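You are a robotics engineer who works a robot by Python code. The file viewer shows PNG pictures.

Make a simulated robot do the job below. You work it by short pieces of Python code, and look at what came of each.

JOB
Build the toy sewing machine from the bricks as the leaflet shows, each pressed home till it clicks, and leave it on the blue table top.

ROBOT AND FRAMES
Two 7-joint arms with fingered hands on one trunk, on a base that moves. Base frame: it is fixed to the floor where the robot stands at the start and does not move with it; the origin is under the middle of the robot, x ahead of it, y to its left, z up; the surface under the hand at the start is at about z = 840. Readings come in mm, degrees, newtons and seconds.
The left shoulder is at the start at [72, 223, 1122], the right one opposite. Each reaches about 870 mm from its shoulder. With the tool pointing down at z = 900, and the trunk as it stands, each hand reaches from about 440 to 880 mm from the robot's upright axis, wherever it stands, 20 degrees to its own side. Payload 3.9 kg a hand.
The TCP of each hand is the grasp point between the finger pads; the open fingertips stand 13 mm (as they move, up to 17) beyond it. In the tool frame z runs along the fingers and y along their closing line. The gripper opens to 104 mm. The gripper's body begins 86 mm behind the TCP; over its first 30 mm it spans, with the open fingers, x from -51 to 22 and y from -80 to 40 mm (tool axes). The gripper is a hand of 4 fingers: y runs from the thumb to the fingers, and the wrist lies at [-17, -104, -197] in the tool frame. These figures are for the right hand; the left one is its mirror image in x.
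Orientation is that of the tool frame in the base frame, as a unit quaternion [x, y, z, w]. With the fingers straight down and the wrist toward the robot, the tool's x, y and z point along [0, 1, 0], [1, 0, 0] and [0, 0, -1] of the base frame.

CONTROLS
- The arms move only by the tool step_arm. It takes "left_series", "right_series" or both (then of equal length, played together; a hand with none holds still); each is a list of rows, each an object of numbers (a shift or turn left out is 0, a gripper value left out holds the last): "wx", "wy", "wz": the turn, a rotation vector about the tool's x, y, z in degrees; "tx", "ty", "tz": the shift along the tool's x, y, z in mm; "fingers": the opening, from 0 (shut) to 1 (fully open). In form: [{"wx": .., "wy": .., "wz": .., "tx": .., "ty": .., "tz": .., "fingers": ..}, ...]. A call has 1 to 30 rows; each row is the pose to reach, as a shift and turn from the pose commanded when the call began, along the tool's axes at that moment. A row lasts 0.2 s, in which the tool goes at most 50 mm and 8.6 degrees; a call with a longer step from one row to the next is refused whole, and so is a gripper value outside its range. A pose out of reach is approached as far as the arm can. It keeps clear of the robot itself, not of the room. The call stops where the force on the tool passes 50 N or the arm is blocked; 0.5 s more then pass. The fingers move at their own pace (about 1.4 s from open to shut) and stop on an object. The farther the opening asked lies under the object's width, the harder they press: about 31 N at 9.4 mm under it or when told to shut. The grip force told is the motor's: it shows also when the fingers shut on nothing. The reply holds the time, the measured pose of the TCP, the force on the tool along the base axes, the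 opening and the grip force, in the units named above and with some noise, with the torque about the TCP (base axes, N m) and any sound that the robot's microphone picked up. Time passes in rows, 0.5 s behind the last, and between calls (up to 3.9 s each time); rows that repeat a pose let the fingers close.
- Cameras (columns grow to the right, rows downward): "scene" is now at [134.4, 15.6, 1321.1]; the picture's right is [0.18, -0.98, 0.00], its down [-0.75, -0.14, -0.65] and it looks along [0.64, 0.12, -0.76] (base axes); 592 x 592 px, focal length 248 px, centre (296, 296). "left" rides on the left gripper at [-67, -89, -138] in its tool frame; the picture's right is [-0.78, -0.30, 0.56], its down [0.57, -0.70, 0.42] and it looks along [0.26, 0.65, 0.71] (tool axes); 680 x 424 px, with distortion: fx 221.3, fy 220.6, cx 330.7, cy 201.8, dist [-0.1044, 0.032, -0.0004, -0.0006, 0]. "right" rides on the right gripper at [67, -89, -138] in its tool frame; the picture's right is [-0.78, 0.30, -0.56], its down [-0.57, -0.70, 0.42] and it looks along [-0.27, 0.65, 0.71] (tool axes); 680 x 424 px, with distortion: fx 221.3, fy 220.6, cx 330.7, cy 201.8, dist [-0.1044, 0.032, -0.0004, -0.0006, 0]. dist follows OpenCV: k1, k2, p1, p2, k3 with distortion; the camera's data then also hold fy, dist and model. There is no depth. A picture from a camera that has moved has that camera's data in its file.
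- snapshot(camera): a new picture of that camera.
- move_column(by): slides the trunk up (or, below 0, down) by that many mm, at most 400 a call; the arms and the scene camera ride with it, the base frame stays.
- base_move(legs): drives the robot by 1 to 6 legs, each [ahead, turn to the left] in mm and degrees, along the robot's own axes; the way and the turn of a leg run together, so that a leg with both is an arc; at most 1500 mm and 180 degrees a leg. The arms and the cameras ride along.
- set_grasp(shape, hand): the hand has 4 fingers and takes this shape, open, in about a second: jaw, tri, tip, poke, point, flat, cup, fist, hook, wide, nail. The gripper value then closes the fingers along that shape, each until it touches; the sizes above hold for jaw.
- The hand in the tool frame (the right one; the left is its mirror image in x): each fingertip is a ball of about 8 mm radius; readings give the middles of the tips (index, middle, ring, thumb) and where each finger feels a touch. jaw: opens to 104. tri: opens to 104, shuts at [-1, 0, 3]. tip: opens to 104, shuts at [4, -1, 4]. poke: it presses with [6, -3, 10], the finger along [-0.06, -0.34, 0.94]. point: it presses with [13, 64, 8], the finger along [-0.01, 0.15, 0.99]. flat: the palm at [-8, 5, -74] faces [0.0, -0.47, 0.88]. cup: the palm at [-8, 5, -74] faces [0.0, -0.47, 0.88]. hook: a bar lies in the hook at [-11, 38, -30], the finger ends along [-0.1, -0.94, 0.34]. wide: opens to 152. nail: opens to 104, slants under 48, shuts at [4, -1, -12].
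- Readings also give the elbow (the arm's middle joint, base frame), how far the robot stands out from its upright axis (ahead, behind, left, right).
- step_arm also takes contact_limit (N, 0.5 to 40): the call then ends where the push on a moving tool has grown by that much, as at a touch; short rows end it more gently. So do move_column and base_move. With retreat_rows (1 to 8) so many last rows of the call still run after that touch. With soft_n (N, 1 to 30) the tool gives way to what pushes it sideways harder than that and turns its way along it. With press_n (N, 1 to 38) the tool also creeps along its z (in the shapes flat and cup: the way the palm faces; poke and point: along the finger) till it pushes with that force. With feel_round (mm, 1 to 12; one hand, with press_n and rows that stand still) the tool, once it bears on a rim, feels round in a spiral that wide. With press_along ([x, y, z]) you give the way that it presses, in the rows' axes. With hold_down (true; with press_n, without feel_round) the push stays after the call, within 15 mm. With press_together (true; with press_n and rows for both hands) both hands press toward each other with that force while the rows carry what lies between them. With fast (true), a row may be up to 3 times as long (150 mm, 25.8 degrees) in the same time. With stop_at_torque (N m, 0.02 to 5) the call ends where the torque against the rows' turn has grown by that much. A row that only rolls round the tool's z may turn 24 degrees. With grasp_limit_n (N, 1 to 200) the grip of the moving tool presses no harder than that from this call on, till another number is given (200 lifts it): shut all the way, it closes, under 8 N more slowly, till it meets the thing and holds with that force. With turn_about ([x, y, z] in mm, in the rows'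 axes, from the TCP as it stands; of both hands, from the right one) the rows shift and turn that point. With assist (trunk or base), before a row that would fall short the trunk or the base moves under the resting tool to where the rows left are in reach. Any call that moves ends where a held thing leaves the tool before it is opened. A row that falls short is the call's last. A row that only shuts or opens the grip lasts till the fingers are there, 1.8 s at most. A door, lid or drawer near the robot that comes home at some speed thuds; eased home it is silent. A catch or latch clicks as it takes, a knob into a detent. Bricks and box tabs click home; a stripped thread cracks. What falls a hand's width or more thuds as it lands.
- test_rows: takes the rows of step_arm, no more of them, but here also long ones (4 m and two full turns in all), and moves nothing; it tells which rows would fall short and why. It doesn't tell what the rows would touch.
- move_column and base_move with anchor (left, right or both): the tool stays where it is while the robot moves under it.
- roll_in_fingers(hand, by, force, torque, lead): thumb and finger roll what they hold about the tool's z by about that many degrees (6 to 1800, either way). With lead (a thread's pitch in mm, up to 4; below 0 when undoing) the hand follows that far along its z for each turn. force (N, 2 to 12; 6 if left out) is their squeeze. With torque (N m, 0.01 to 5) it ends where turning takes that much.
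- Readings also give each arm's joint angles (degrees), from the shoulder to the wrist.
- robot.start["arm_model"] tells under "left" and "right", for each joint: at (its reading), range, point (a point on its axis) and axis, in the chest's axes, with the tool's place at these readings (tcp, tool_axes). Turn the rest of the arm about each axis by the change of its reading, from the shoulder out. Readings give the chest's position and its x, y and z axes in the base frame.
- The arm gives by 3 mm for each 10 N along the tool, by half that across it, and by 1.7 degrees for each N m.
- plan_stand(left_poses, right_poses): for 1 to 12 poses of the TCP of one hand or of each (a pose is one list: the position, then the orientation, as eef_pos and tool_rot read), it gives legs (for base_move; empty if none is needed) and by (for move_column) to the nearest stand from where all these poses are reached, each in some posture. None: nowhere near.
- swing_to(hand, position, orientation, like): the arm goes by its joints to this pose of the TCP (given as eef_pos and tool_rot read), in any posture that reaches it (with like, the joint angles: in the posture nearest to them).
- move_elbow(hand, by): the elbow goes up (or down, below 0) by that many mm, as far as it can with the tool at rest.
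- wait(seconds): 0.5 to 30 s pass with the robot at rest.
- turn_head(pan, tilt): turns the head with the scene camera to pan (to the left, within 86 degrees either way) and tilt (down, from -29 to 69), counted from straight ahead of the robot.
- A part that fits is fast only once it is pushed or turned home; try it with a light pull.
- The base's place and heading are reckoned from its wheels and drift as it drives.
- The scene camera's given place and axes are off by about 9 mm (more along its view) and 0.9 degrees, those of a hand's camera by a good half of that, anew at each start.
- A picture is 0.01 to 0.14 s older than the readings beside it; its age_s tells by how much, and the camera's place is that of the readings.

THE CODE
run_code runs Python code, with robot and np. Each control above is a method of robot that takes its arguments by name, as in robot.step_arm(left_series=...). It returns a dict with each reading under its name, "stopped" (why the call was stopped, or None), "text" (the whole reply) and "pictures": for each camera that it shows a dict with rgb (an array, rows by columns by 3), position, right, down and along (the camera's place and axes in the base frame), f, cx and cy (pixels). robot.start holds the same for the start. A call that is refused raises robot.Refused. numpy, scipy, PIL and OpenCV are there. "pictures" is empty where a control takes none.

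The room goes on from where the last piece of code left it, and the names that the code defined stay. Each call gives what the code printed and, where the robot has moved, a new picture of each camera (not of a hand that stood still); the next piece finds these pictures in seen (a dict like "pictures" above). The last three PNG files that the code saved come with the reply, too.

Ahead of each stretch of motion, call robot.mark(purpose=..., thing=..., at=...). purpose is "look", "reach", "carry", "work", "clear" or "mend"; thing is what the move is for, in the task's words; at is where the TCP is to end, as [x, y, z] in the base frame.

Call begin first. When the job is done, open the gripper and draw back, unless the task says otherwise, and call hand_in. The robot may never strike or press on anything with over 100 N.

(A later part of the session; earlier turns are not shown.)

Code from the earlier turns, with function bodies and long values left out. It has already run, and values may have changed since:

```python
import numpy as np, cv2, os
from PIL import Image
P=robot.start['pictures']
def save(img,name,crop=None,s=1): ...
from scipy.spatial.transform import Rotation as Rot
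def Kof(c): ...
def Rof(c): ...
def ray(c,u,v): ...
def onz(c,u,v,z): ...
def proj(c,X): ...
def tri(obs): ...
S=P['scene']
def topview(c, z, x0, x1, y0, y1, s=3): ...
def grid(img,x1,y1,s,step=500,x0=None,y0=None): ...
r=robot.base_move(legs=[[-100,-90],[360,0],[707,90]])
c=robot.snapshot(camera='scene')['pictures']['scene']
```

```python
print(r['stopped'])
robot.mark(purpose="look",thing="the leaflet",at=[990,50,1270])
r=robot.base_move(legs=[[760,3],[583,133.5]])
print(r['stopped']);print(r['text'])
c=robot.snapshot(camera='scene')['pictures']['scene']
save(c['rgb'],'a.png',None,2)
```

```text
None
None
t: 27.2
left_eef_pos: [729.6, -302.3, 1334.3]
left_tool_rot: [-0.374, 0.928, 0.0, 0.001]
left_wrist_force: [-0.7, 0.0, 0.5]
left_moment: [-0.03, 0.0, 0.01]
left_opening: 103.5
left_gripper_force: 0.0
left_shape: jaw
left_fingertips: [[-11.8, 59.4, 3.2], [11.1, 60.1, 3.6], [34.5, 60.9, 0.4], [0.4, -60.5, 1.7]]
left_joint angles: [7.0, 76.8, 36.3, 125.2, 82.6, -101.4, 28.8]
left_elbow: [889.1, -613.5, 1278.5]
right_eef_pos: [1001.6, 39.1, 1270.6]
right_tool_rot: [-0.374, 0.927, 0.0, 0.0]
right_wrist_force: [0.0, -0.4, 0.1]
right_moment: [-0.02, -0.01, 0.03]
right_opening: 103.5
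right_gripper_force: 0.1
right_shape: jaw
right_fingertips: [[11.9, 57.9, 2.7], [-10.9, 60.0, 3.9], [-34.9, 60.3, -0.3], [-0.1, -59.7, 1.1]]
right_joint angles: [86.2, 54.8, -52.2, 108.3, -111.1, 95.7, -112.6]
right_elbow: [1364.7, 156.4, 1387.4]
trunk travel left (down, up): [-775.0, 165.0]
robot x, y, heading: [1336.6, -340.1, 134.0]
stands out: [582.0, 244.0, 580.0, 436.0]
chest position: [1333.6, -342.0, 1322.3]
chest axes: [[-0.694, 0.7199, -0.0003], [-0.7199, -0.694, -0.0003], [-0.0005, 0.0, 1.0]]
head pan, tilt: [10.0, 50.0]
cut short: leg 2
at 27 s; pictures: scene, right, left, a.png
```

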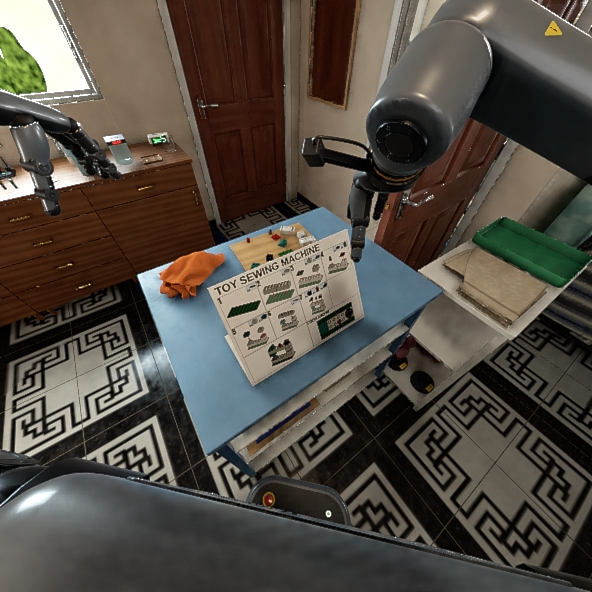

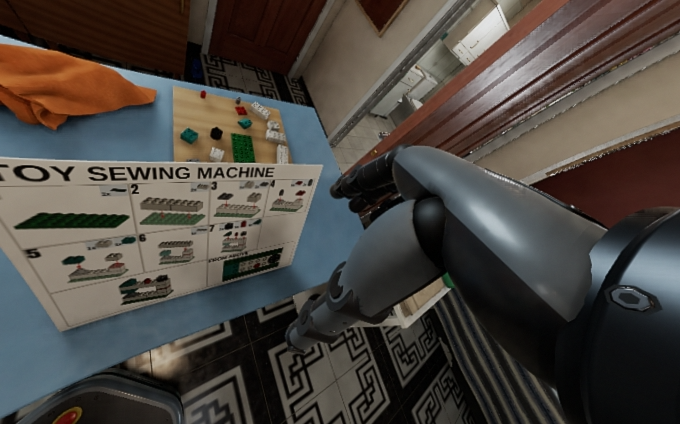

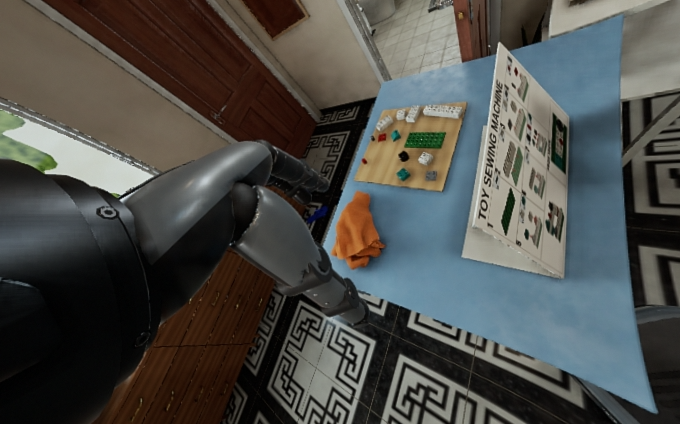

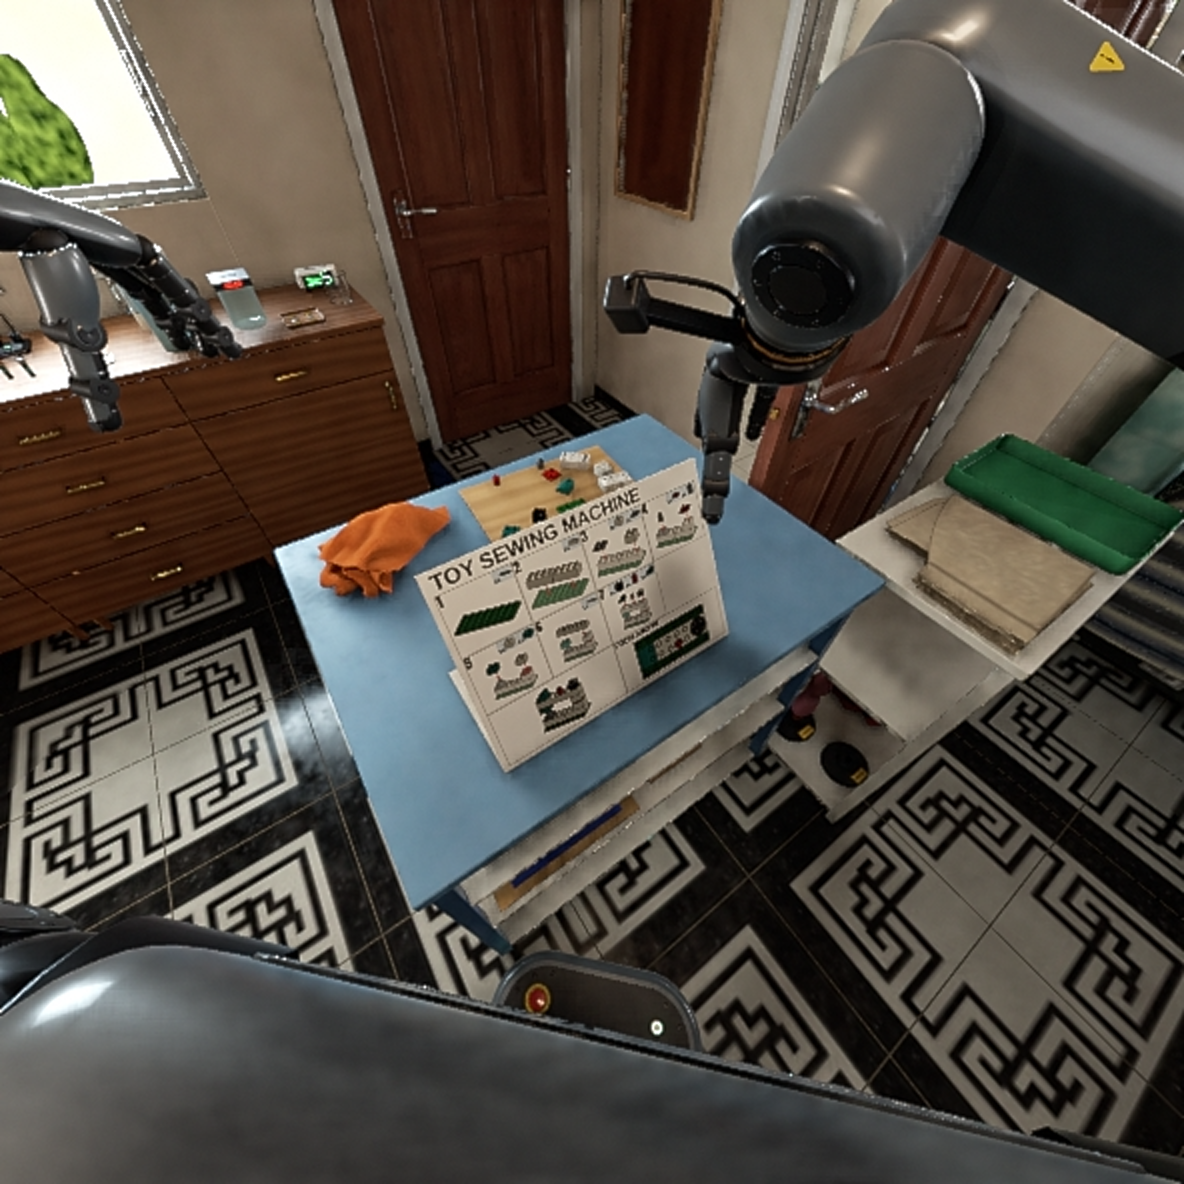

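```python
def snap(cam): return robot.snapshot(camera=cam)['pictures'][cam]
cs,cr,cl=snap('scene'),snap('right'),snap('left')
TL=tri([(cs,414/2,577/2),(cl,473,226)]);TR=tri([(cs,695/2,459/2),(cl,499,42),(cr,324,164)])
BL=tri([(cs,506/2,773/2),(cl,564,278),(cr,62,332)]);BR=tri([(cs,728/2,637/2),(cl,571,117),(cr,290,265)])
for t in (TL,TR,BL,BR):print(t)
def quadview(c,TL,TR,BL,BR,W=1260,H=900):
    a,b=np.meshgrid(np.linspace(-.02,1.02,W),np.linspace(-.02,1.02,H))
    pts=((1-a)*(1-b))[...,None]*TL+(a*(1-b))[...,None]*TR+((1-a)*b)[...,None]*BL+(a*b)[...,None]*BR
    uv=projf(c,pts.reshape(-1,3)).reshape(H,W,2).astype(np.float32)
    return cv2.remap(c['rgb'],uv[...,0],uv[...,1],cv2.INTER_CUBIC)
def projf(c,pts):
    K,d=Kof(c)
    Xc=(np.atleast_2d(pts)-np.array(c['position']))@Rof(c).T
    x=Xc[:,0]/Xc[:,2];y=Xc[:,1]/Xc[:,2];r2=x*x+y*y
    k=1+d[0]*r2+d[1]*r2*r2
    xd=x*k+2*d[2]*x*y+d[3]*(r2+2*x*x); yd=y*k+d[2]*(r2+2*y*y)+2*d[3]*x*y
    u=K[0,0]*xd+K[0,2];v=K[1,1]*yd+K[1,2]
    u[Xc[:,2]<1]=-1000
    return np.stack([u,v],1)
LF=[t[0] for t in (TL,TR,BL,BR)]
Image.fromarray(quadview(cr,*LF)).save('a.png')
```

```text
(array([ 801.2, -193.7, 1094.4]), [array([ 1. , -1.1]), array([0.3, 2.1])])
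(array([ 810.7,  240.9, 1087.8]), [array([ 0.5, -2.7]), array([0.3, 3.1]), array([0.1, 1.2])])
(array([ 959.9, -200.7,  843.4]), [array([ 0.9, -1.7]), array([6.1, 6. ]), array([ 6.2, -6.3])])
(array([971.4, 226.7, 826. ]), [array([ 1.4, -2.3]), array([2.5, 4.1]), array([ 0.4, -1.5])])
at 27 s; pictures: a.png
```

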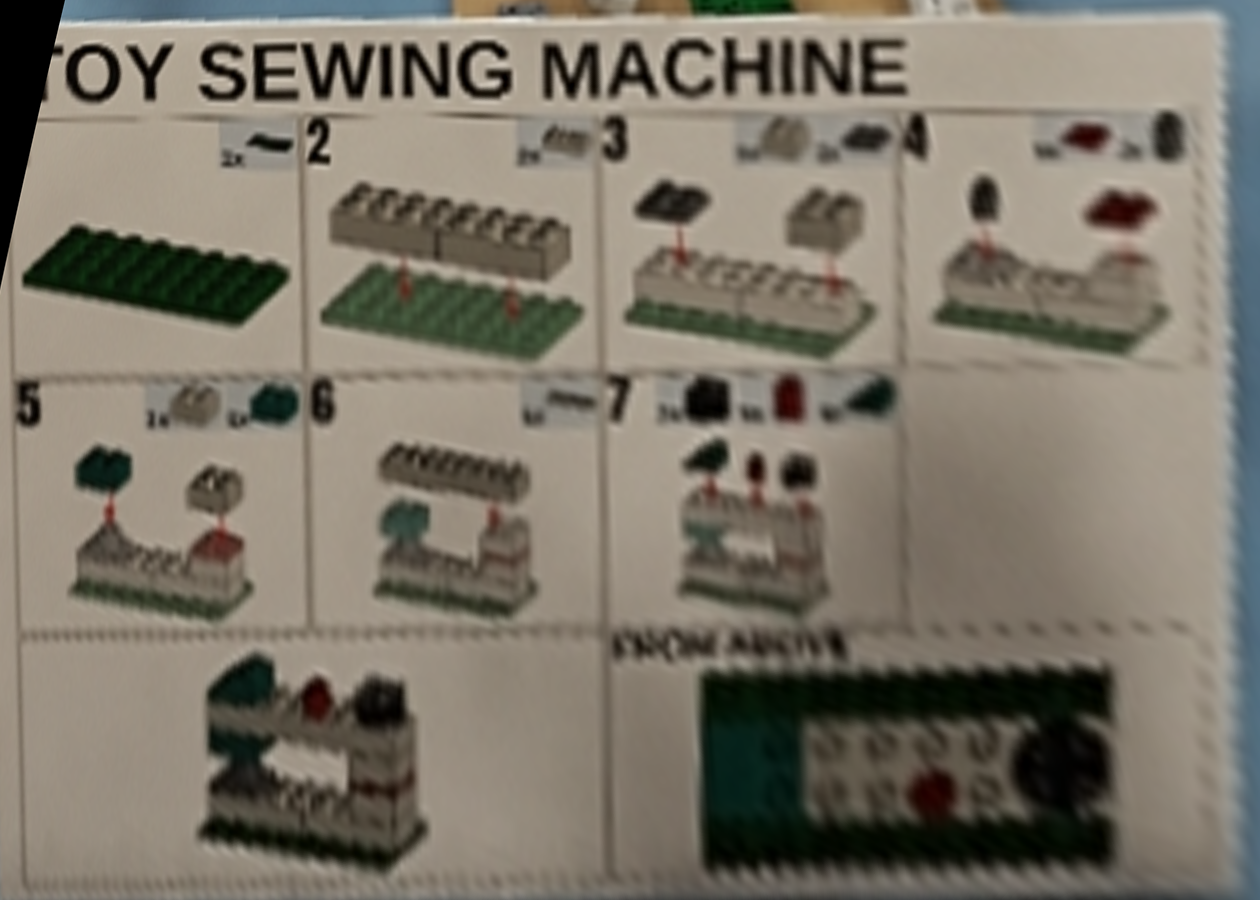

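```python
from scipy.optimize import minimize
from scipy.spatial.transform import Slerp
state=dict(r)
def upd(r):
    global state
    state=dict(r); return r
def pose(h): return np.array(state[h+'_eef_pos'],float), Rot.from_quat(state[h+'_tool_rot'])
def camtool(h,c):
    p,R=pose(h); M=R.as_matrix()
    return M.T@(c['position']-p), Rof(c)@M
CT={'right':camtool('right',cr),'left':camtool('left',cl)}
print(CT)
def camat(h,p,R):
    M=R.as_matrix(); t,Rc=CT[h]; A=Rc@M.T
    return dict(position=p+M@t,right=A[0],down=A[1],along=A[2],f=221.3,fy=220.6,cx=330.7,cy=201.8,dist=cr['dist'])
def lfp(a,b): return (1-a)*(1-b)*LF[0]+a*(1-b)*LF[1]+(1-a)*b*LF[2]+a*b*LF[3]
nrm=np.cross(LF[2]-LF[0]+LF[3]-LF[1],LF[1]-LF[0]+LF[3]-LF[2]);nrm/=np.linalg.norm(nrm);print(nrm*100)
handpts=np.array([[12,59,3],[-11,60,4],[-35,60,0],[0,-60,1],[15,70,-50],[-40,70,-50],[22,40,-86],[-51,40,-86],[67,-89,-138]],float)
p0,R0=pose('right')
def design(a0,a1,b0,b1):
    Q=np.array([lfp(a0,b0),lfp(a1,b0),lfp(a1,b1),lfp(a0,b1)])
    def f(x):
        p=x[:3]*100;R=Rot.from_rotvec(x[3:])*R0;c=camat('right',p,R)
        uv=projf(c,Q);H=p+R.apply(handpts)
        area=abs(np.cross(uv[2]-uv[0],uv[3]-uv[1]))/2
        pen=np.maximum(0,25-uv[:,0]).sum()+np.maximum(0,uv[:,0]-300).sum()+np.maximum(0,25-uv[:,1]).sum()+np.maximum(0,uv[:,1]-400).sum()
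        cl_=((H-lfp(.5,.5))@nrm).min()
        pen+=np.maximum(0,50-cl_)+np.maximum(0,900-H[:,2].min())
        e=np.linalg.norm(np.roll(uv,1,0)-uv,axis=1)/np.linalg.norm(np.roll(Q,1,0)-Q,axis=1)
        return -np.log(e).mean()-np.log(e.min())*0.5+0.02*pen+0.6*np.sum(x[3:]**2)
    x0=np.r_[(Q.mean(0)+nrm*220-R0.apply(CT['right'][0]))/100,0,0,0]
    o=minimize(f,x0,method='Nelder-Mead',options=dict(maxiter=4000,xatol=1e-3,fatol=1e-4))
    o=minimize(f,o.x,method='Powell')
    p=o.x[:3]*100;R=Rot.from_rotvec(o.x[3:])*R0;c=camat('right',p,R);H=p+R.apply(handpts)
    print(p,np.degrees(o.x[3:]),c['position'],projf(c,Q).ravel(),((H-lfp(.5,.5))@nrm).min())
    return p,R
V1=design(.5,1,.1,.7);V2=design(0,.5,.4,1)
def rowsto(h,way,fingers=None,vmax=45,wmax=8,p0=None,R0=None):
    """way: list of (p,R[,f]); returns rows relative to the present pose"""
    if p0 is None: p0,R0=pose(h)
    rows=[];pa,Ra=p0,R0
    for w in way:
        pb,Rb=np.array(w[0],float),w[1]
        n=max(1,int(np.ceil(max(np.linalg.norm(pb-pa)/vmax,np.degrees((Ra.inv()*Rb).magnitude())/wmax))))
        sl=Slerp([0,1],Rot.concatenate([Ra,Rb]))
        for i in range(1,n+1):
            t=i/n;p=pa+(pb-pa)*t;R=sl(t)
            d=R0.inv().apply(p-p0);rv=np.degrees((R0.inv()*R).as_rotvec())
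            row=dict(tx=d[0],ty=d[1],tz=d[2],wx=rv[0],wy=rv[1],wz=rv[2])
            row={k:float(v) for k,v in row.items()}
            f=w[2] if len(w)>2 else fingers
            if f is not None: row['fingers']=float(f)
            rows.append(row)
        pa,Ra=pb,Rb
    return rows
print(robot.test_rows(right_series=rowsto('right',[V1,V2]))['text'])
```

```text
{'right': (array([  68.8,  -89.4, -137.8]), array([[-0.8,  0.3, -0.6],
       [-0.6, -0.7,  0.4],
       [-0.3,  0.6,  0.7]])), 'left': (array([ -65.8,  -89.7, -135.6]), array([[-0.8, -0.3,  0.6],
       [ 0.6, -0.7,  0.4],
       [ 0.3,  0.6,  0.7]]))}
[84.9 -0.6 52.9]
[1023.1  182.8 1091.6] [0. 0. 0.] [1035.6   70.6 1229.4] [ 25.   25.  300.   99.4 270.3 213.4  92.6 233.1] 139.7697495630669
[1063.2  -37.  1021.6] [ 0.7 -0.4  0.3] [1075.3 -150.8 1158.1] [ 27.7  25.  300.  102.4 270.6 214.   93.2 231.5] 137.98220550157055
every row is in reach
right fingertips at the last pose, as now bent (base frame): [[1013.0, -3.0, 1019.0], [1029.0, 13.0, 1018.0], [1046.0, 30.0, 1022.0], [1105.0, -80.0, 1020.0]]
at 27 s; pictures: scene
```

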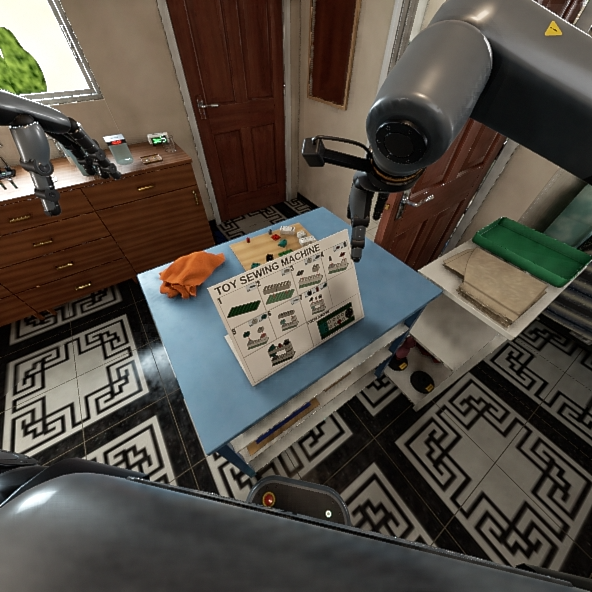

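```python
from scipy.optimize import differential_evolution
def design(a0,a1,b0,b1):
    Q=np.array([lfp(a0,b0),lfp(a1,b0),lfp(a1,b1),lfp(a0,b1)])
    def pr(x):
        R=Rot.from_rotvec(x[3:])*R0; return Q.mean(0)+nrm*200+x[:3]*100-R.apply(CT['right'][0]),R
    def f(x):
        p,R=pr(x);c=camat('right',p,R)
        uv=projf(c,Q);H=p+R.apply(handpts)
        pen=np.maximum(0,20-uv[:,0]).sum()+np.maximum(0,uv[:,0]-310).sum()+np.maximum(0,20-uv[:,1]).sum()+np.maximum(0,uv[:,1]-405).sum()
        cl_=((H-lfp(.5,.5))@nrm).min()
        pen+=np.maximum(0,45-cl_)+np.maximum(0,900-H[:,2].min())
        e=np.linalg.norm(np.roll(uv,1,0)-uv,axis=1)/np.linalg.norm(np.roll(Q,1,0)-Q,axis=1)
        return -np.log(e+1e-6).mean()-np.log(e.min()+1e-6)*0.5+0.02*pen+0.3*np.sum(x[3:]**2)
    o=differential_evolution(f,[(-1.5,1.5)]*3+[(-.7,.7)]*3,seed=1,maxiter=80,popsize=12,polish=False)
    p,R=pr(o.x);c=camat('right',p,R);H=p+R.apply(handpts)
    print(p,np.degrees(o.x[3:]),c['position'],projf(c,Q).ravel(),((H-lfp(.5,.5))@nrm).min())
    return p,R
V1=design(.5,1,.1,.42);V2=design(0,.45,.42,1)
print(robot.test_rows(right_series=rowsto('right',[V1,V2]))['text'])
```

```text
[993.1 239.  973.6] [-24.1  15.5  16. ] [1068.   203.5 1131.2] [ 20.   20.1 310.1  47.7 309.3 149.2  84.2 154.3] 46.875552648695205
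[989.5 -47.8 935.3] [10.7 29.3 -3.2] [1055.4 -184.4 1028.7] [ 20.4  46.1 309.9 138.2 304.5 288.4  20.9 401.7] 53.10810333728777
right hand would fall short: row 8, 13, 14, 15 (row 8: joint 7 at its end (1 is at the shoulder); short by 44.0 mm and 4.0 degrees; another posture of the arm reaches the last pose; with assist the robot looks for a place from which the rows are in reach)
right fingertips at the last pose, as now bent (base frame): [[948.0, -14.0, 963.0], [963.0, 3.0, 957.0], [982.0, 18.0, 955.0], [1021.0, -91.0, 907.0]]
at 27 s; pictures: scene
```

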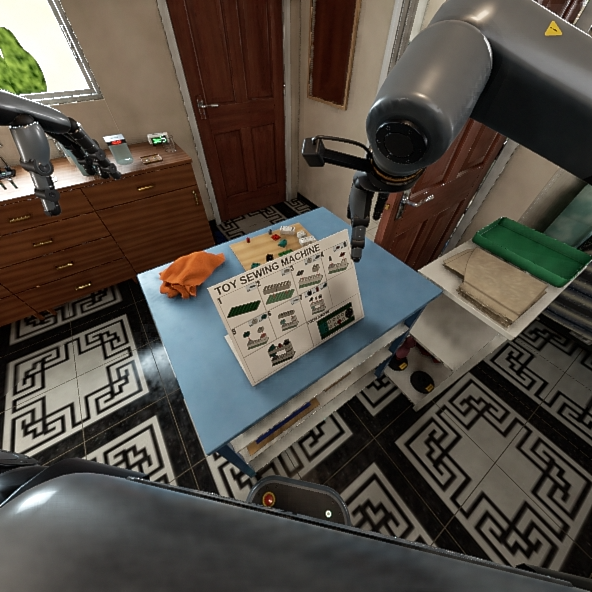

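```python
AM=robot.start['arm_model']
def fk(h,q,all_=False):
    m=AM[h];T=np.eye(4);pts=[]
    for i in range(7):
        a=np.array(m['axis'][i]);a=a/np.linalg.norm(a);pt=np.array(m['point'][i])
        pts.append((T@np.r_[pt,1])[:3])
        Rm=Rot.from_rotvec(a*np.radians(q[i]-m['at'][i])).as_matrix()
        E=np.eye(4);E[:3,:3]=Rm;E[:3,3]=pt-Rm@pt;T=T@E
    p=(T@np.r_[m['tcp'],1])[:3];R=T[:3,:3]@np.array(m['tool_axes']).T
    if all_: return p,R,np.array(pts)
    return p,R
def chest(): return np.array(state['chest position']),np.array(state['chest axes']).T
cp,cR=chest();p,R=fk('right',state['right_joint angles']);print(cp+cR@p,state['right_eef_pos'],Rot.from_matrix(cR@R).as_quat()*1000)
def atview(a,b,d,rv,uv):
    R=Rot.from_rotvec(np.radians(rv))*R0
    c=camat('right',np.zeros(3),R); rr=ray(c,*uv)
    t=lfp(a,b); C=t-rr*(d/(-(rr@nrm))); p=C-c['position']
    H=p+R.apply(handpts)
    print(p,C,'clear',((H-lfp(.5,.5))@nrm).min(),H[:,2].min())
    return p,R
for rv in ([0,0,0],[0,15,0],[5,15,-10],[5,20,-20]):
    V1=atview(.8,.26,185,rv,(130,110));V2=atview(.2,.68,185,rv,(130,150))
    for V in (V1,V2):
        c=camat('right',*V);print(projf(c,np.array([lfp(.5,.1),lfp(1,.1),lfp(1,.42),lfp(.5,.42)] if V is V1 else [lfp(0,.42),lfp(.5,.42),lfp(.5,1),lfp(0,1)])).ravel())
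    print(rv,robot.test_rows(right_series=rowsto('right',[V1,V2]))['text'].split('\n')[0])
```

```text
[1000.6   38.  1271. ] [1001.6, 39.1, 1270.6] [-373.6  927.6   -0.7    0.3]
[ 969.2  267.8 1023. ] [ 981.7  155.7 1160.8] clear 57.26597890616023 1019.0465076856926
[1015.7    7.5  945.4] [1028.2 -104.6 1083.2] clear 57.19333138018923 941.414212997968
[-634543.2 -268819.5     270.6      66.      248.3     176.7   -3898.       60.1]
[-6560.7 -3440.7   311.4    78.6   272.1   231.2   -82.8   291.8]
[0, 0, 0] every row is in reach
[960.2 267.6 988.9] [1007.9  155.5 1118.8] clear 39.17376535480311 977.2063325579111
[1008.1    7.   909.1] [1055.8 -105.1 1038.9] clear 39.10111782883223 897.3124733090917
[-273915.1 -118268.6     267.7      64.7     256.7     183.4   -8334.8     166.6]
[-4906.2 -2688.2   308.7    74.3   288.9   246.7  -202.2   363.7]
[0, 15, 0] every row is in reach
[981.7 247.1 996.8] [1007.5  120.2 1119. ] clear 68.96140249807112 982.1119920399434
[1029.6  -12.5  917. ] [1055.4 -139.4 1039.2] clear 68.88875497210033 902.2937301525102
[-6450810.3 -2589897.7      254.4       62.2      249.8      175.    -18818.4     1175.6]
[-11672.5  -6128.1    289.2     70.1    279.6    232.8   -201.5    395.5]
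[5, 15, -10] every row is in reach
[998.7 221.4 985.4] [1014.6   92.7 1107.4] clear 86.61019574828879 968.9038290923982
[1046.5  -34.8  905.7] [1062.4 -163.5 1027.7] clear 86.53754822231767 889.1418322297789
[-11046194.   -3690876.5       234.8        54.        246.8       163.3    -11721.8      1728.7]
[-17014.2  -7716.     264.2     58.5    279.6    218.     -88.5    395. ]
[5, 20, -20] every row is in reach
at 27 s; pictures: scene
```

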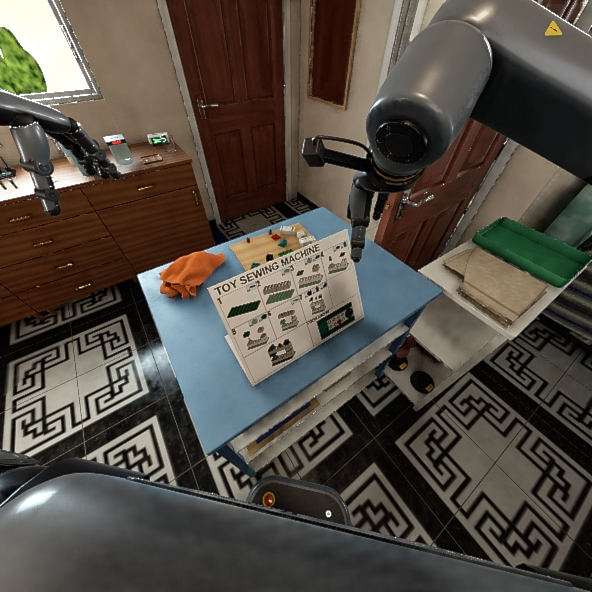

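```python
def design2(a0,a1,b0,b1,rv):
    Q=np.array([lfp(a0,b0),lfp(a1,b0),lfp(a1,b1),lfp(a0,b1)]);R=Rot.from_rotvec(np.radians(rv))*R0
    def pr(x): return Q.mean(0)+nrm*200+x[:3]*100-R.apply(CT['right'][0])
    def f(x):
        p=pr(x);c=camat('right',p,R)
        uv=projf(c,Q);H=p+R.apply(handpts)
        pen=np.maximum(0,15-uv[:,0]).sum()+np.maximum(0,uv[:,0]-310).sum()+np.maximum(0,15-uv[:,1]).sum()+np.maximum(0,uv[:,1]-405).sum()
        pen+=np.maximum(0,48-((H-lfp(.5,.5))@nrm).min())+np.maximum(0,900-H[:,2].min())
        e=np.linalg.norm(np.roll(uv,1,0)-uv,axis=1)/np.linalg.norm(np.roll(Q,1,0)-Q,axis=1)
        return -np.log(e+1e-6).mean()-np.log(e.min()+1e-6)*0.5+0.02*pen
    o=differential_evolution(f,[(-1.5,1.5)]*3,seed=1,maxiter=60,popsize=12,polish=False)
    p=pr(o.x);c=camat('right',p,R);H=p+R.apply(handpts)
    print(p,c['position'],projf(c,Q).ravel(),((H-lfp(.5,.5))@nrm).min())
    return p,R
V1=design2(.52,.98,.14,.42,[0,15,0]);V2=design2(.03,.40,.45,1,[0,15,0])
t=robot.test_rows(right_series=rowsto('right',[V1,V2]))['text'];print(t)
if t.startswith('every'):
    robot.mark(purpose="look",thing="the leaflet, steps 3 and 4",at=[float(v) for v in V1[0]])
    r=upd(robot.step_arm(right_series=rowsto('right',[V1])));print(r['stopped'],r['right_eef_pos'],r['right_joint angles'])
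    def avgsnap(cam,n=6):
        L=[snap(cam) for i in range(n)];c=dict(L[-1]);c['rgb']=np.mean([l['rgb'].astype(float) for l in L],0).round().astype(np.uint8);return c
    L1=avgsnap('right')
    Image.fromarray(quadview(L1,lfp(.4,0.05),lfp(1.03,0.05),lfp(.4,.7),lfp(1.03,.7),1500,1080)).save('a.png')
```

```text
[ 993.5  185.9 1011.8] [1041.3   73.8 1141.7] [ 15.   18.7 310.  100.3 300.1 173.2  62.8 171.8] 80.05337293530394
[1008.6  -35.3  924.4] [1056.3 -147.4 1054.3] [ 15.1  15.2 300.2  97.6 284.2 251.6  94.  293.8] 47.93216516172126
every row is in reach
right fingertips at the last pose, as now bent (base frame): [[960.0, -2.0, 934.0], [975.0, 15.0, 929.0], [993.0, 32.0, 929.0], [1049.0, -79.0, 913.0]]
None [994.9, 187.1, 1011.5] [54.8, 62.8, -63.1, 101.7, -140.8, 47.7, -109.6]
at 29 s; pictures: scene, right, a.png
```

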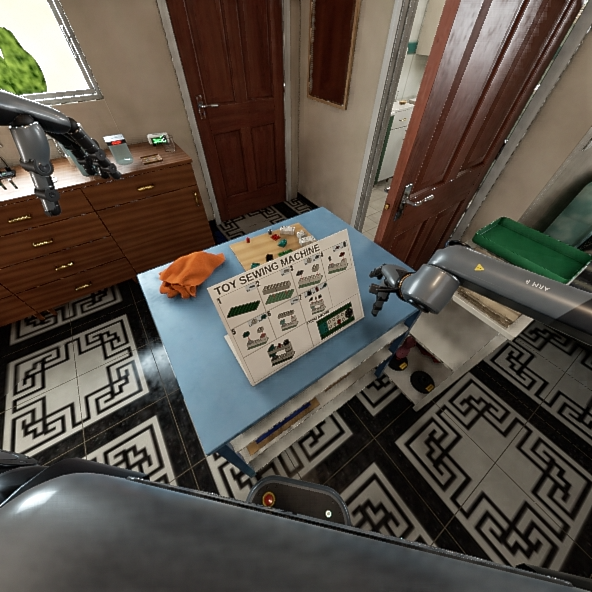

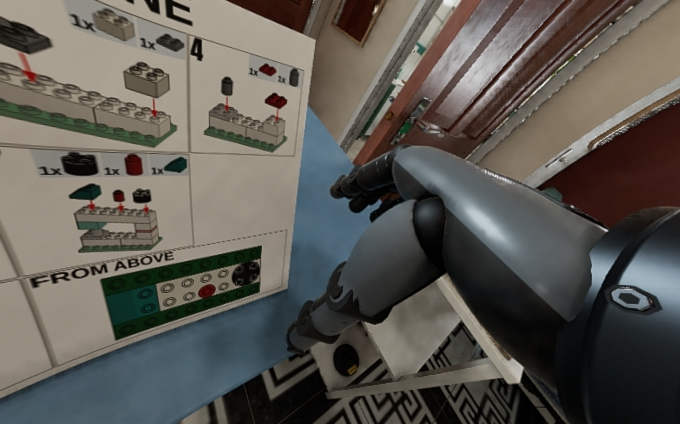

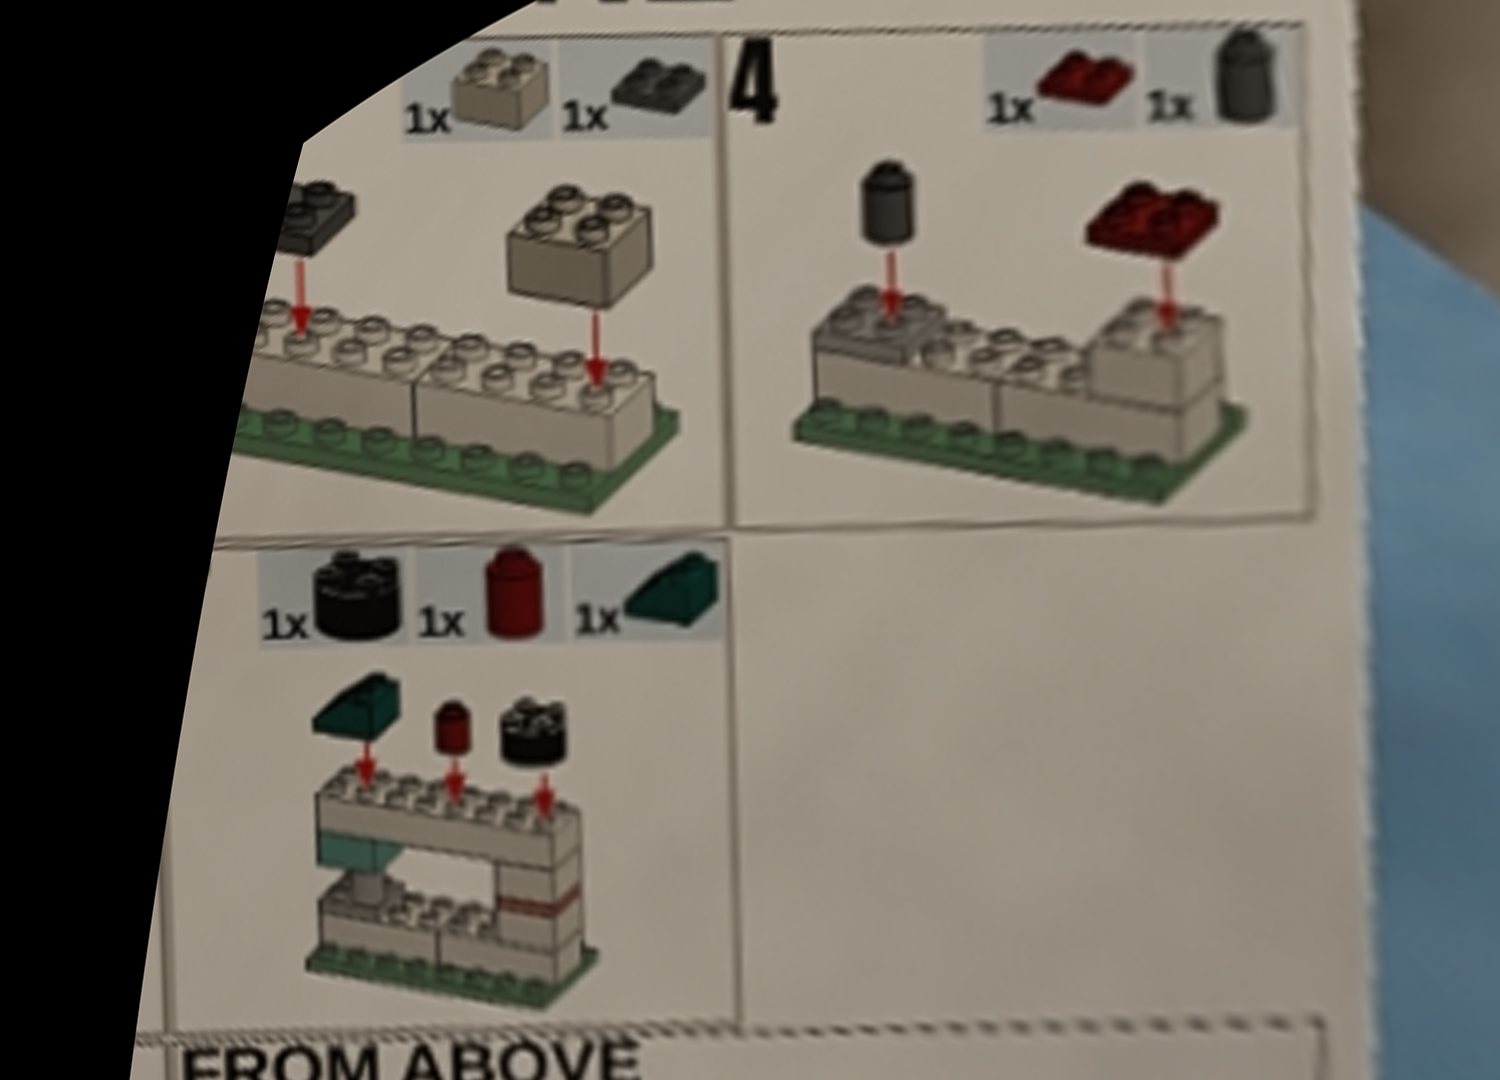

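```python
Image.fromarray(quadview(L1,lfp(.72,0.12),lfp(.98,0.12),lfp(.72,.38),lfp(.98,.38),1300,930)).save('a.png')
Image.fromarray(quadview(L1,lfp(.47,0.36),lfp(.73,0.36),lfp(.47,.68),lfp(.73,.68),1300,1140)).save('b.png')
Image.fromarray(quadview(L1,lfp(.47,0.65),lfp(.98,0.65),lfp(.47,1),lfp(.98,1),1400,690)).save('c.png')
```

```text
at 29 s; pictures: a.png, b.png, c.png
```

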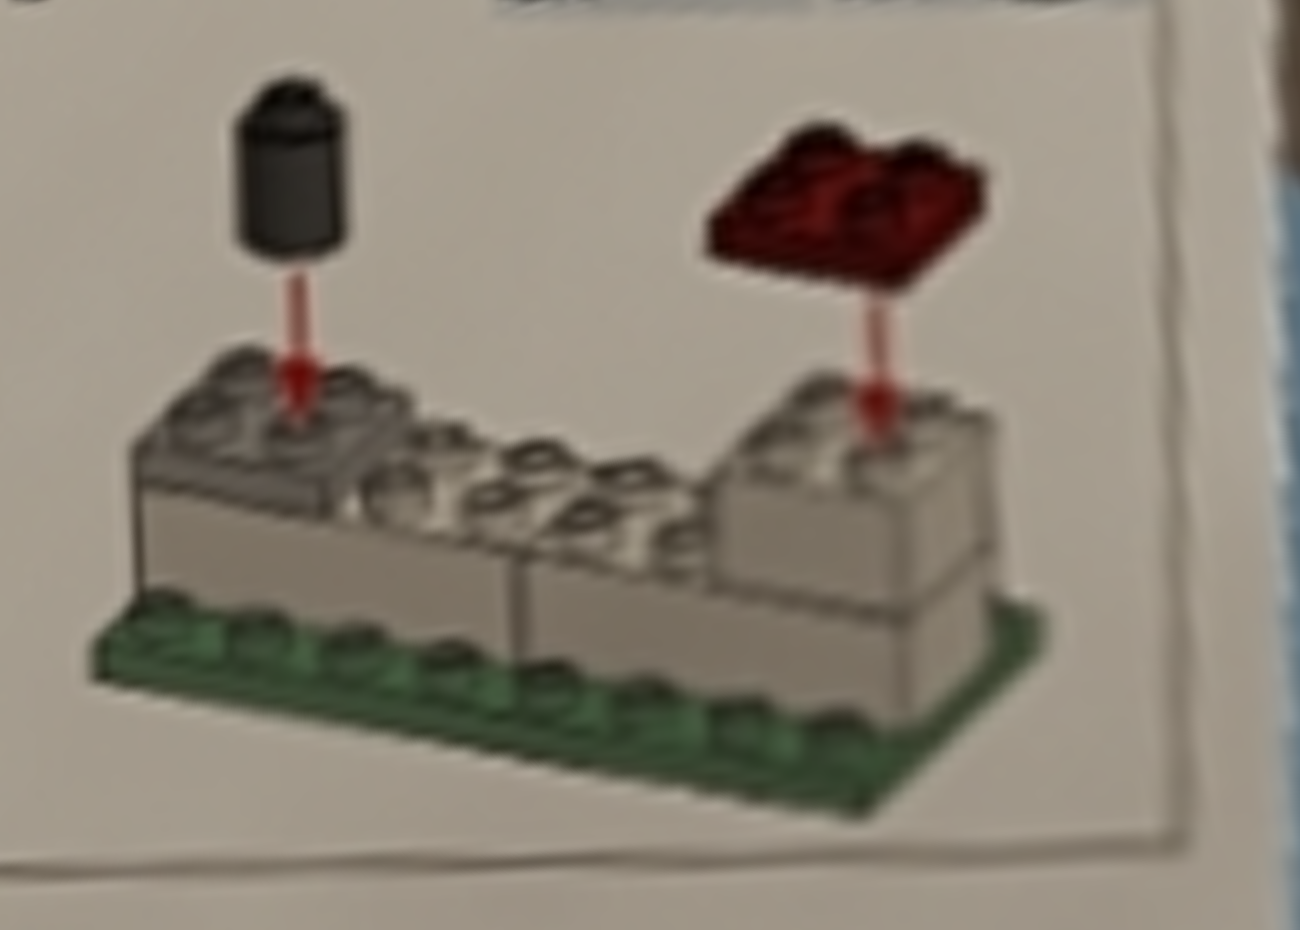

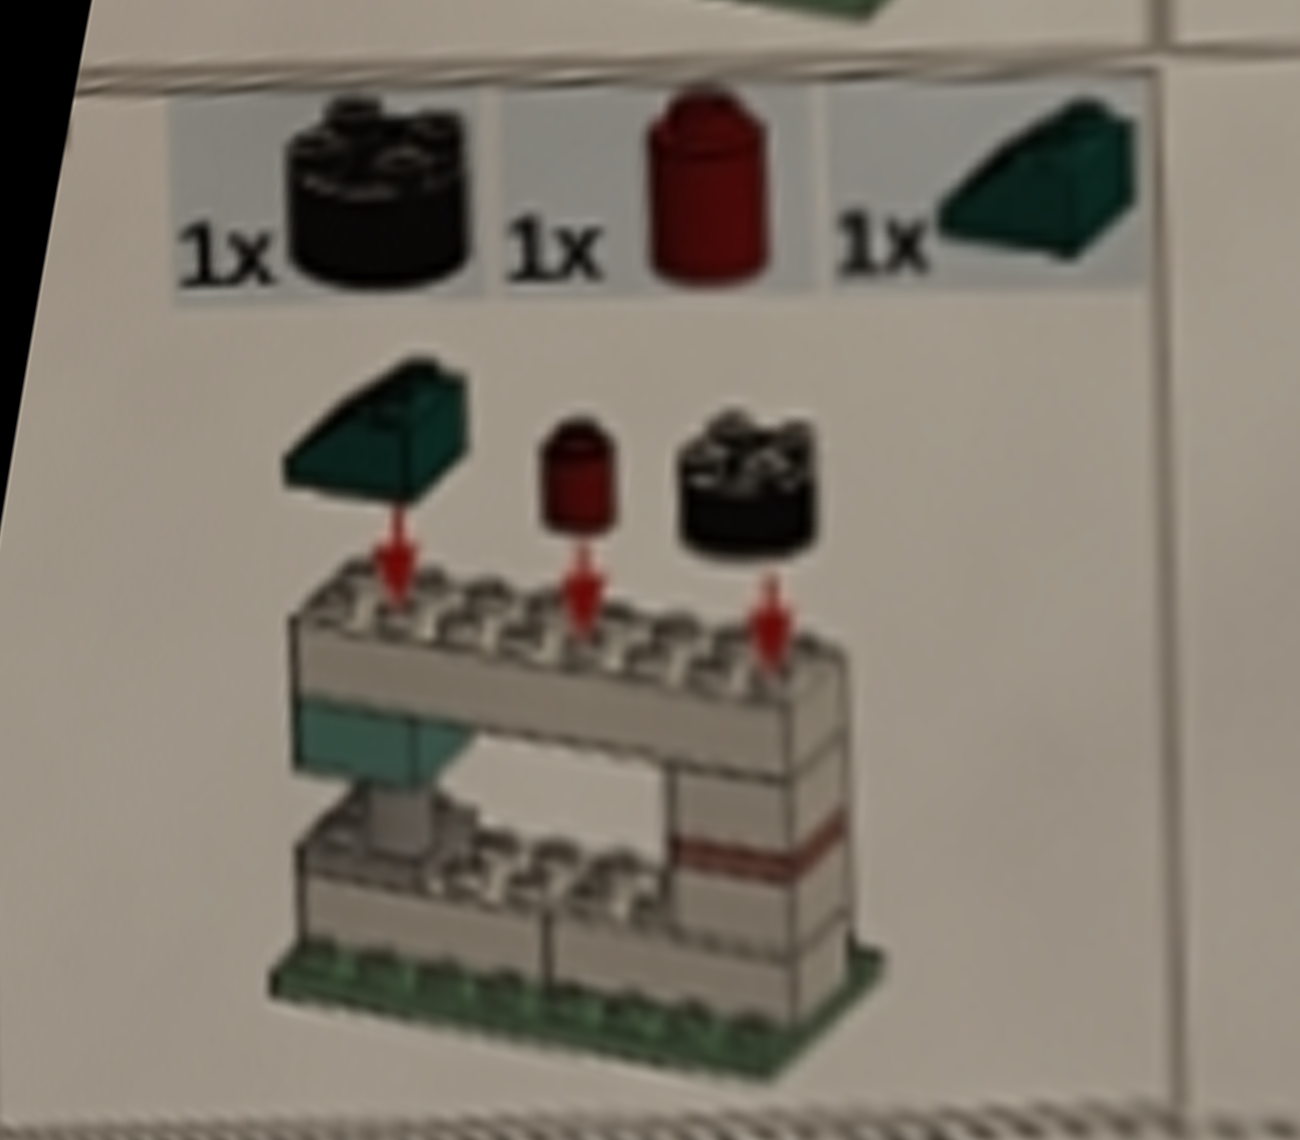

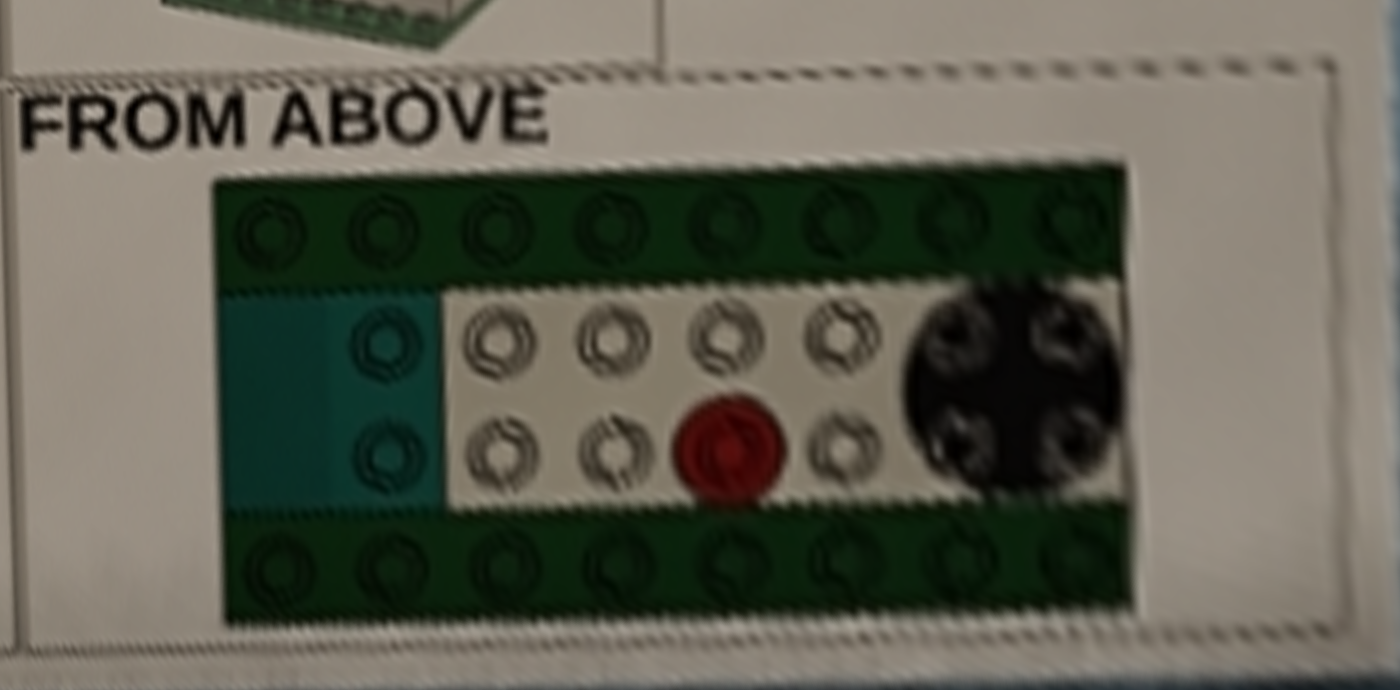

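```python
from scipy.optimize import least_squares
def Rdown(yaw): return Rot.from_euler('z',yaw,degrees=True)*Rot.from_matrix(np.array([[0,1,0],[1,0,0],[0,0,-1.]]))
def ik(h,p,R,q0):
    rg=np.array(AM[h]['range']);mid=rg.mean(1);hw=(rg[:,1]-rg[:,0])/2;M=R.as_matrix()
    def f(q):
        pp,RR=fk(h,q)
        return np.r_[pp-p,Rot.from_matrix(RR@M.T).as_rotvec()*200,((q-mid)/hw)**3*1.0]
    o=least_squares(f,np.clip(q0,rg[:,0]+1,rg[:,1]-1),bounds=(rg[:,0],rg[:,1]),max_nfev=40)
    return o.x,np.linalg.norm(o.fun[:6]),np.minimum(o.x-rg[:,0],rg[:,1]-o.x).min()
print('door handle',tri([(S,85,186),(P['left'],232,266)]))
G={'W4A':(417,280,-52),'W4B':(530,300,-12),'W2a':(478,308,-85),'W2a0':(478,308,5),'W8':(635,293,-110),'W8+':(635,293,70),'slope':(480,207,-60),'rplate':(416,208,-85),'rplate0':(416,208,5),'gr':(378,205,-60),'rr':(372,93,-60),'W2b':(607,92,-22),'gplate':(632,31,0),'teal':(545,32,-45),'plate':(588,175,-95),'site-45':(600,-120,-45),'site-70':(600,-120,-70),'site-20':(600,-120,-20)}
for (x0,y0,dz) in [(0,100,0),(0,100,80),(0,50,0)]:
    print(x0,y0,dz)
    for n,(x,y,yaw) in G.items():
        q,e,m=ik('left',np.array([x-x0,y-y0,860-1122.5-dz]),Rdown(yaw),np.array(AM['left']['at']))
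        print('  ',n,q,round(e,1),round(m))
```

```text
door handle (array([ 580.8,  606.8, 1056.6]), [array([-13.6,   0.6]), array([  8.6, -12.7])])
0 100 0
   W4A [ -2.3  65.4 -10.8 143.8  64.8 -65.3   0.3] 0.0 0
   W4B [ 22.8  68.  -36.  130.   39.9 -67.1  49.6] 0.0 14
   W2a [ 22.6  68.7 -21.8 119.1  99.6 -72.5 -44.6] 0.0 25
   W2a0 [ 17.1  71.4 -37.3 140.5  28.9 -78.2  72.1] 0.0 3
   W8 [ 68.3  45.5 -56.2  59.  114.3 -88.9 -85.6] 0.0 26
   W8+ [ 80.   48.7 -87.9  94.   62.3 -97.7 133.6] 0.0 17
   slope [ 26.1  60.  -33.9 130.6  66.3 -64.9   0.5] 0.0 13
   rplate [ 23.5  64.5 -29.9 135.3  85.5 -67.8 -25.1] 0.0 9
   rplate0 [   4.8   23.5  -41.5  140.9   -8.7 -104.8   49.6] 0.0 3
   gr [  -5.5   -6.4  -16.6  144.    20.4 -112.9  -34.6] 0.0 0
   rr [ 20.1  37.3 -46.8 143.1  35.7 -82.7  16.2] 0.0 1
   W2b [ 69.   45.2 -76.5 105.   44.9 -60.6  62.8] 0.0 39
   gplate [ 78.8  28.8 -83.2  89.8  44.8 -72.3  87.1] 0.0 43
   teal [ 65.7  41.7 -72.8 110.2  49.5 -57.2  43.5] 0.0 34
   plate [ 59.6  47.8 -52.4  89.  102.3 -71.  -50.6] 0.0 44
   site-45 [ 82.7  12.3 -81.2  72.6  60.1 -49.9  42. ] 0.0 35
   site-70 [ 81.7  10.3 -74.   64.1  82.3 -48.4  -1.7] 0.0 33
   site-20 [ 85.6   8.3 -85.3  71.8  50.7 -61.6  73.5] 0.0 31
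0 100 80
   W4A [ -8.   51.  -17.2 136.6  51.6 -65.5  -9.9] 0.0 7
   W4B [ 20.3  64.9 -45.6 123.   29.  -58.   52.4] 0.0 21
   W2a [ 18.5  62.7 -27.3 114.1  91.6 -68.3 -50.3] 0.0 30
   W2a0 [  9.   61.6 -41.6 131.9  14.5 -72.4  69.1] 0.0 12
   W8 [ 62.8  37.9 -53.8  50.  107.6 -86.4 -92.6] 0.0 29
   W8+ [ 63.   41.1 -77.2  86.1  45.9 -98.5 130. ] 0.0 16
   slope [ 18.7  53.1 -37.8 124.3  56.7 -60.4  -5.6] 0.0 20
   rplate [ 15.9  56.8 -34.7 129.3  74.4 -65.7 -31.9] 0.0 15
   rplate0 [  1.6  34.8 -48.2 134.5  -8.7 -89.7  61.3] 0.0 10
   gr [ -6.3  41.8 -27.9 141.1  41.3 -72.4 -10.5] 0.0 3
   rr [  8.6  33.1 -49.5 135.1  25.6 -74.3   6.2] 0.0 9
   W2b [ 57.9  39.  -75.1  97.7  34.2 -57.1  60.9] 0.0 46
   gplate [ 67.7  22.9 -81.9  82.   33.7 -68.8  85.8] 0.0 46
   teal [ 55.6  36.2 -73.7 103.3  39.5 -53.2  40.9] 0.0 41
   plate [ 53.6  42.4 -53.8  83.3  97.2 -67.1 -56.3] 0.0 48
   site-45 [ 74.6   6.6 -83.4  64.3  53.2 -44.3  40.8] 0.0 30
   site-70 [ 76.4   4.5 -78.   55.2  81.8 -41.9  -6.9] 0.0 27
   site-20 [ 78.2   2.9 -89.6  63.4  44.1 -55.4  74.9] 0.0 26
0 50 0
   W4A [-11.8  73.7   0.5 141.2  76.3 -58.6  -8. ] 0.0 3
   W4B [ 14.8  72.9 -27.2 129.   45.4 -62.   43.3] 0.0 15
   W2a [ 17.9  72.  -16.  115.3 104.5 -74.8 -52.1] 0.0 29
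   W2a0 [  2.3  68.4 -20.5 139.2  30.8 -75.7  60.6] 0.0 5
   W8 [ 68.3  48.1 -56.7  54.5 115.7 -92.  -91.4] 0.0 23
   W8+ [ 76.7  55.3 -86.   96.4  59.5 -95.7 129.6] 0.0 19
   slope [ 18.6  64.  -24.5 130.3  73.1 -64.8  -7.6] 0.0 14
   rplate [ 16.1  70.7 -21.1 134.3  93.4 -67.5 -33.6] 0.0 10
   rplate0 [ -7.4   6.  -29.  141.7 -17.4 -99.9  24.8] 0.0 2
   gr [  -3.8   -1.3   -5.2  144.    32.1 -115.   -35.9] 6.4 0
   rr [  -0.7   11.   -30.7  144.    25.  -101.3  -13.1] 0.0 0
   W2b [ 61.4  51.2 -69.4 108.9  44.8 -60.9  56.2] 0.0 35
   gplate [ 74.7  36.9 -80.8  96.6  42.9 -71.9  84.7] 0.0 43
   teal [ 58.8  48.4 -66.9 115.1  50.7 -57.9  37.4] 0.0 29
   plate [ 57.1  52.9 -50.1  89.3 105.4 -73.1 -55.6] 0.0 42
   site-45 [ 79.5  21.9 -80.3  83.1  58.2 -50.5  42.2] 0.0 45
   site-70 [ 77.1  19.7 -71.8  75.3  79.4 -50.1  -1. ] 0.0 43
   site-20 [ 84.   18.7 -86.4  83.5  49.3 -61.6  75.3] 0.0 42
at 29 s; pictures: none, as the robot has not moved
```

```python
c=seen['scene'] if 'scene' in seen else snap('scene')
c=snap('scene')
print('latch',tri([(S,124,193),(c,386,207)]))
print('rose',tri([(S,88,190),(c,404,200)]))
for uv in [(150,243),(142,258),(110,290),(72,333)]: print(onz(S,*uv,0))
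save(P['left']['rgb'],'a.png',(0,60,400,424),3)
```

```text
latch (array([694.2, 593.1, 981.2]), [array([1.8, 1.7]), array([ 0.7, -1.2])])
rose (array([696.4, 707.5, 977. ]), [array([2.4, 2.1]), array([ 0.9, -1.5])])
[1598.3 1547.5    0. ]
[1410.2 1503.8    0. ]
[1055.7 1530.7    0. ]
[ 693.5 1528.1    0. ]
at 29 s; pictures: a.png
```

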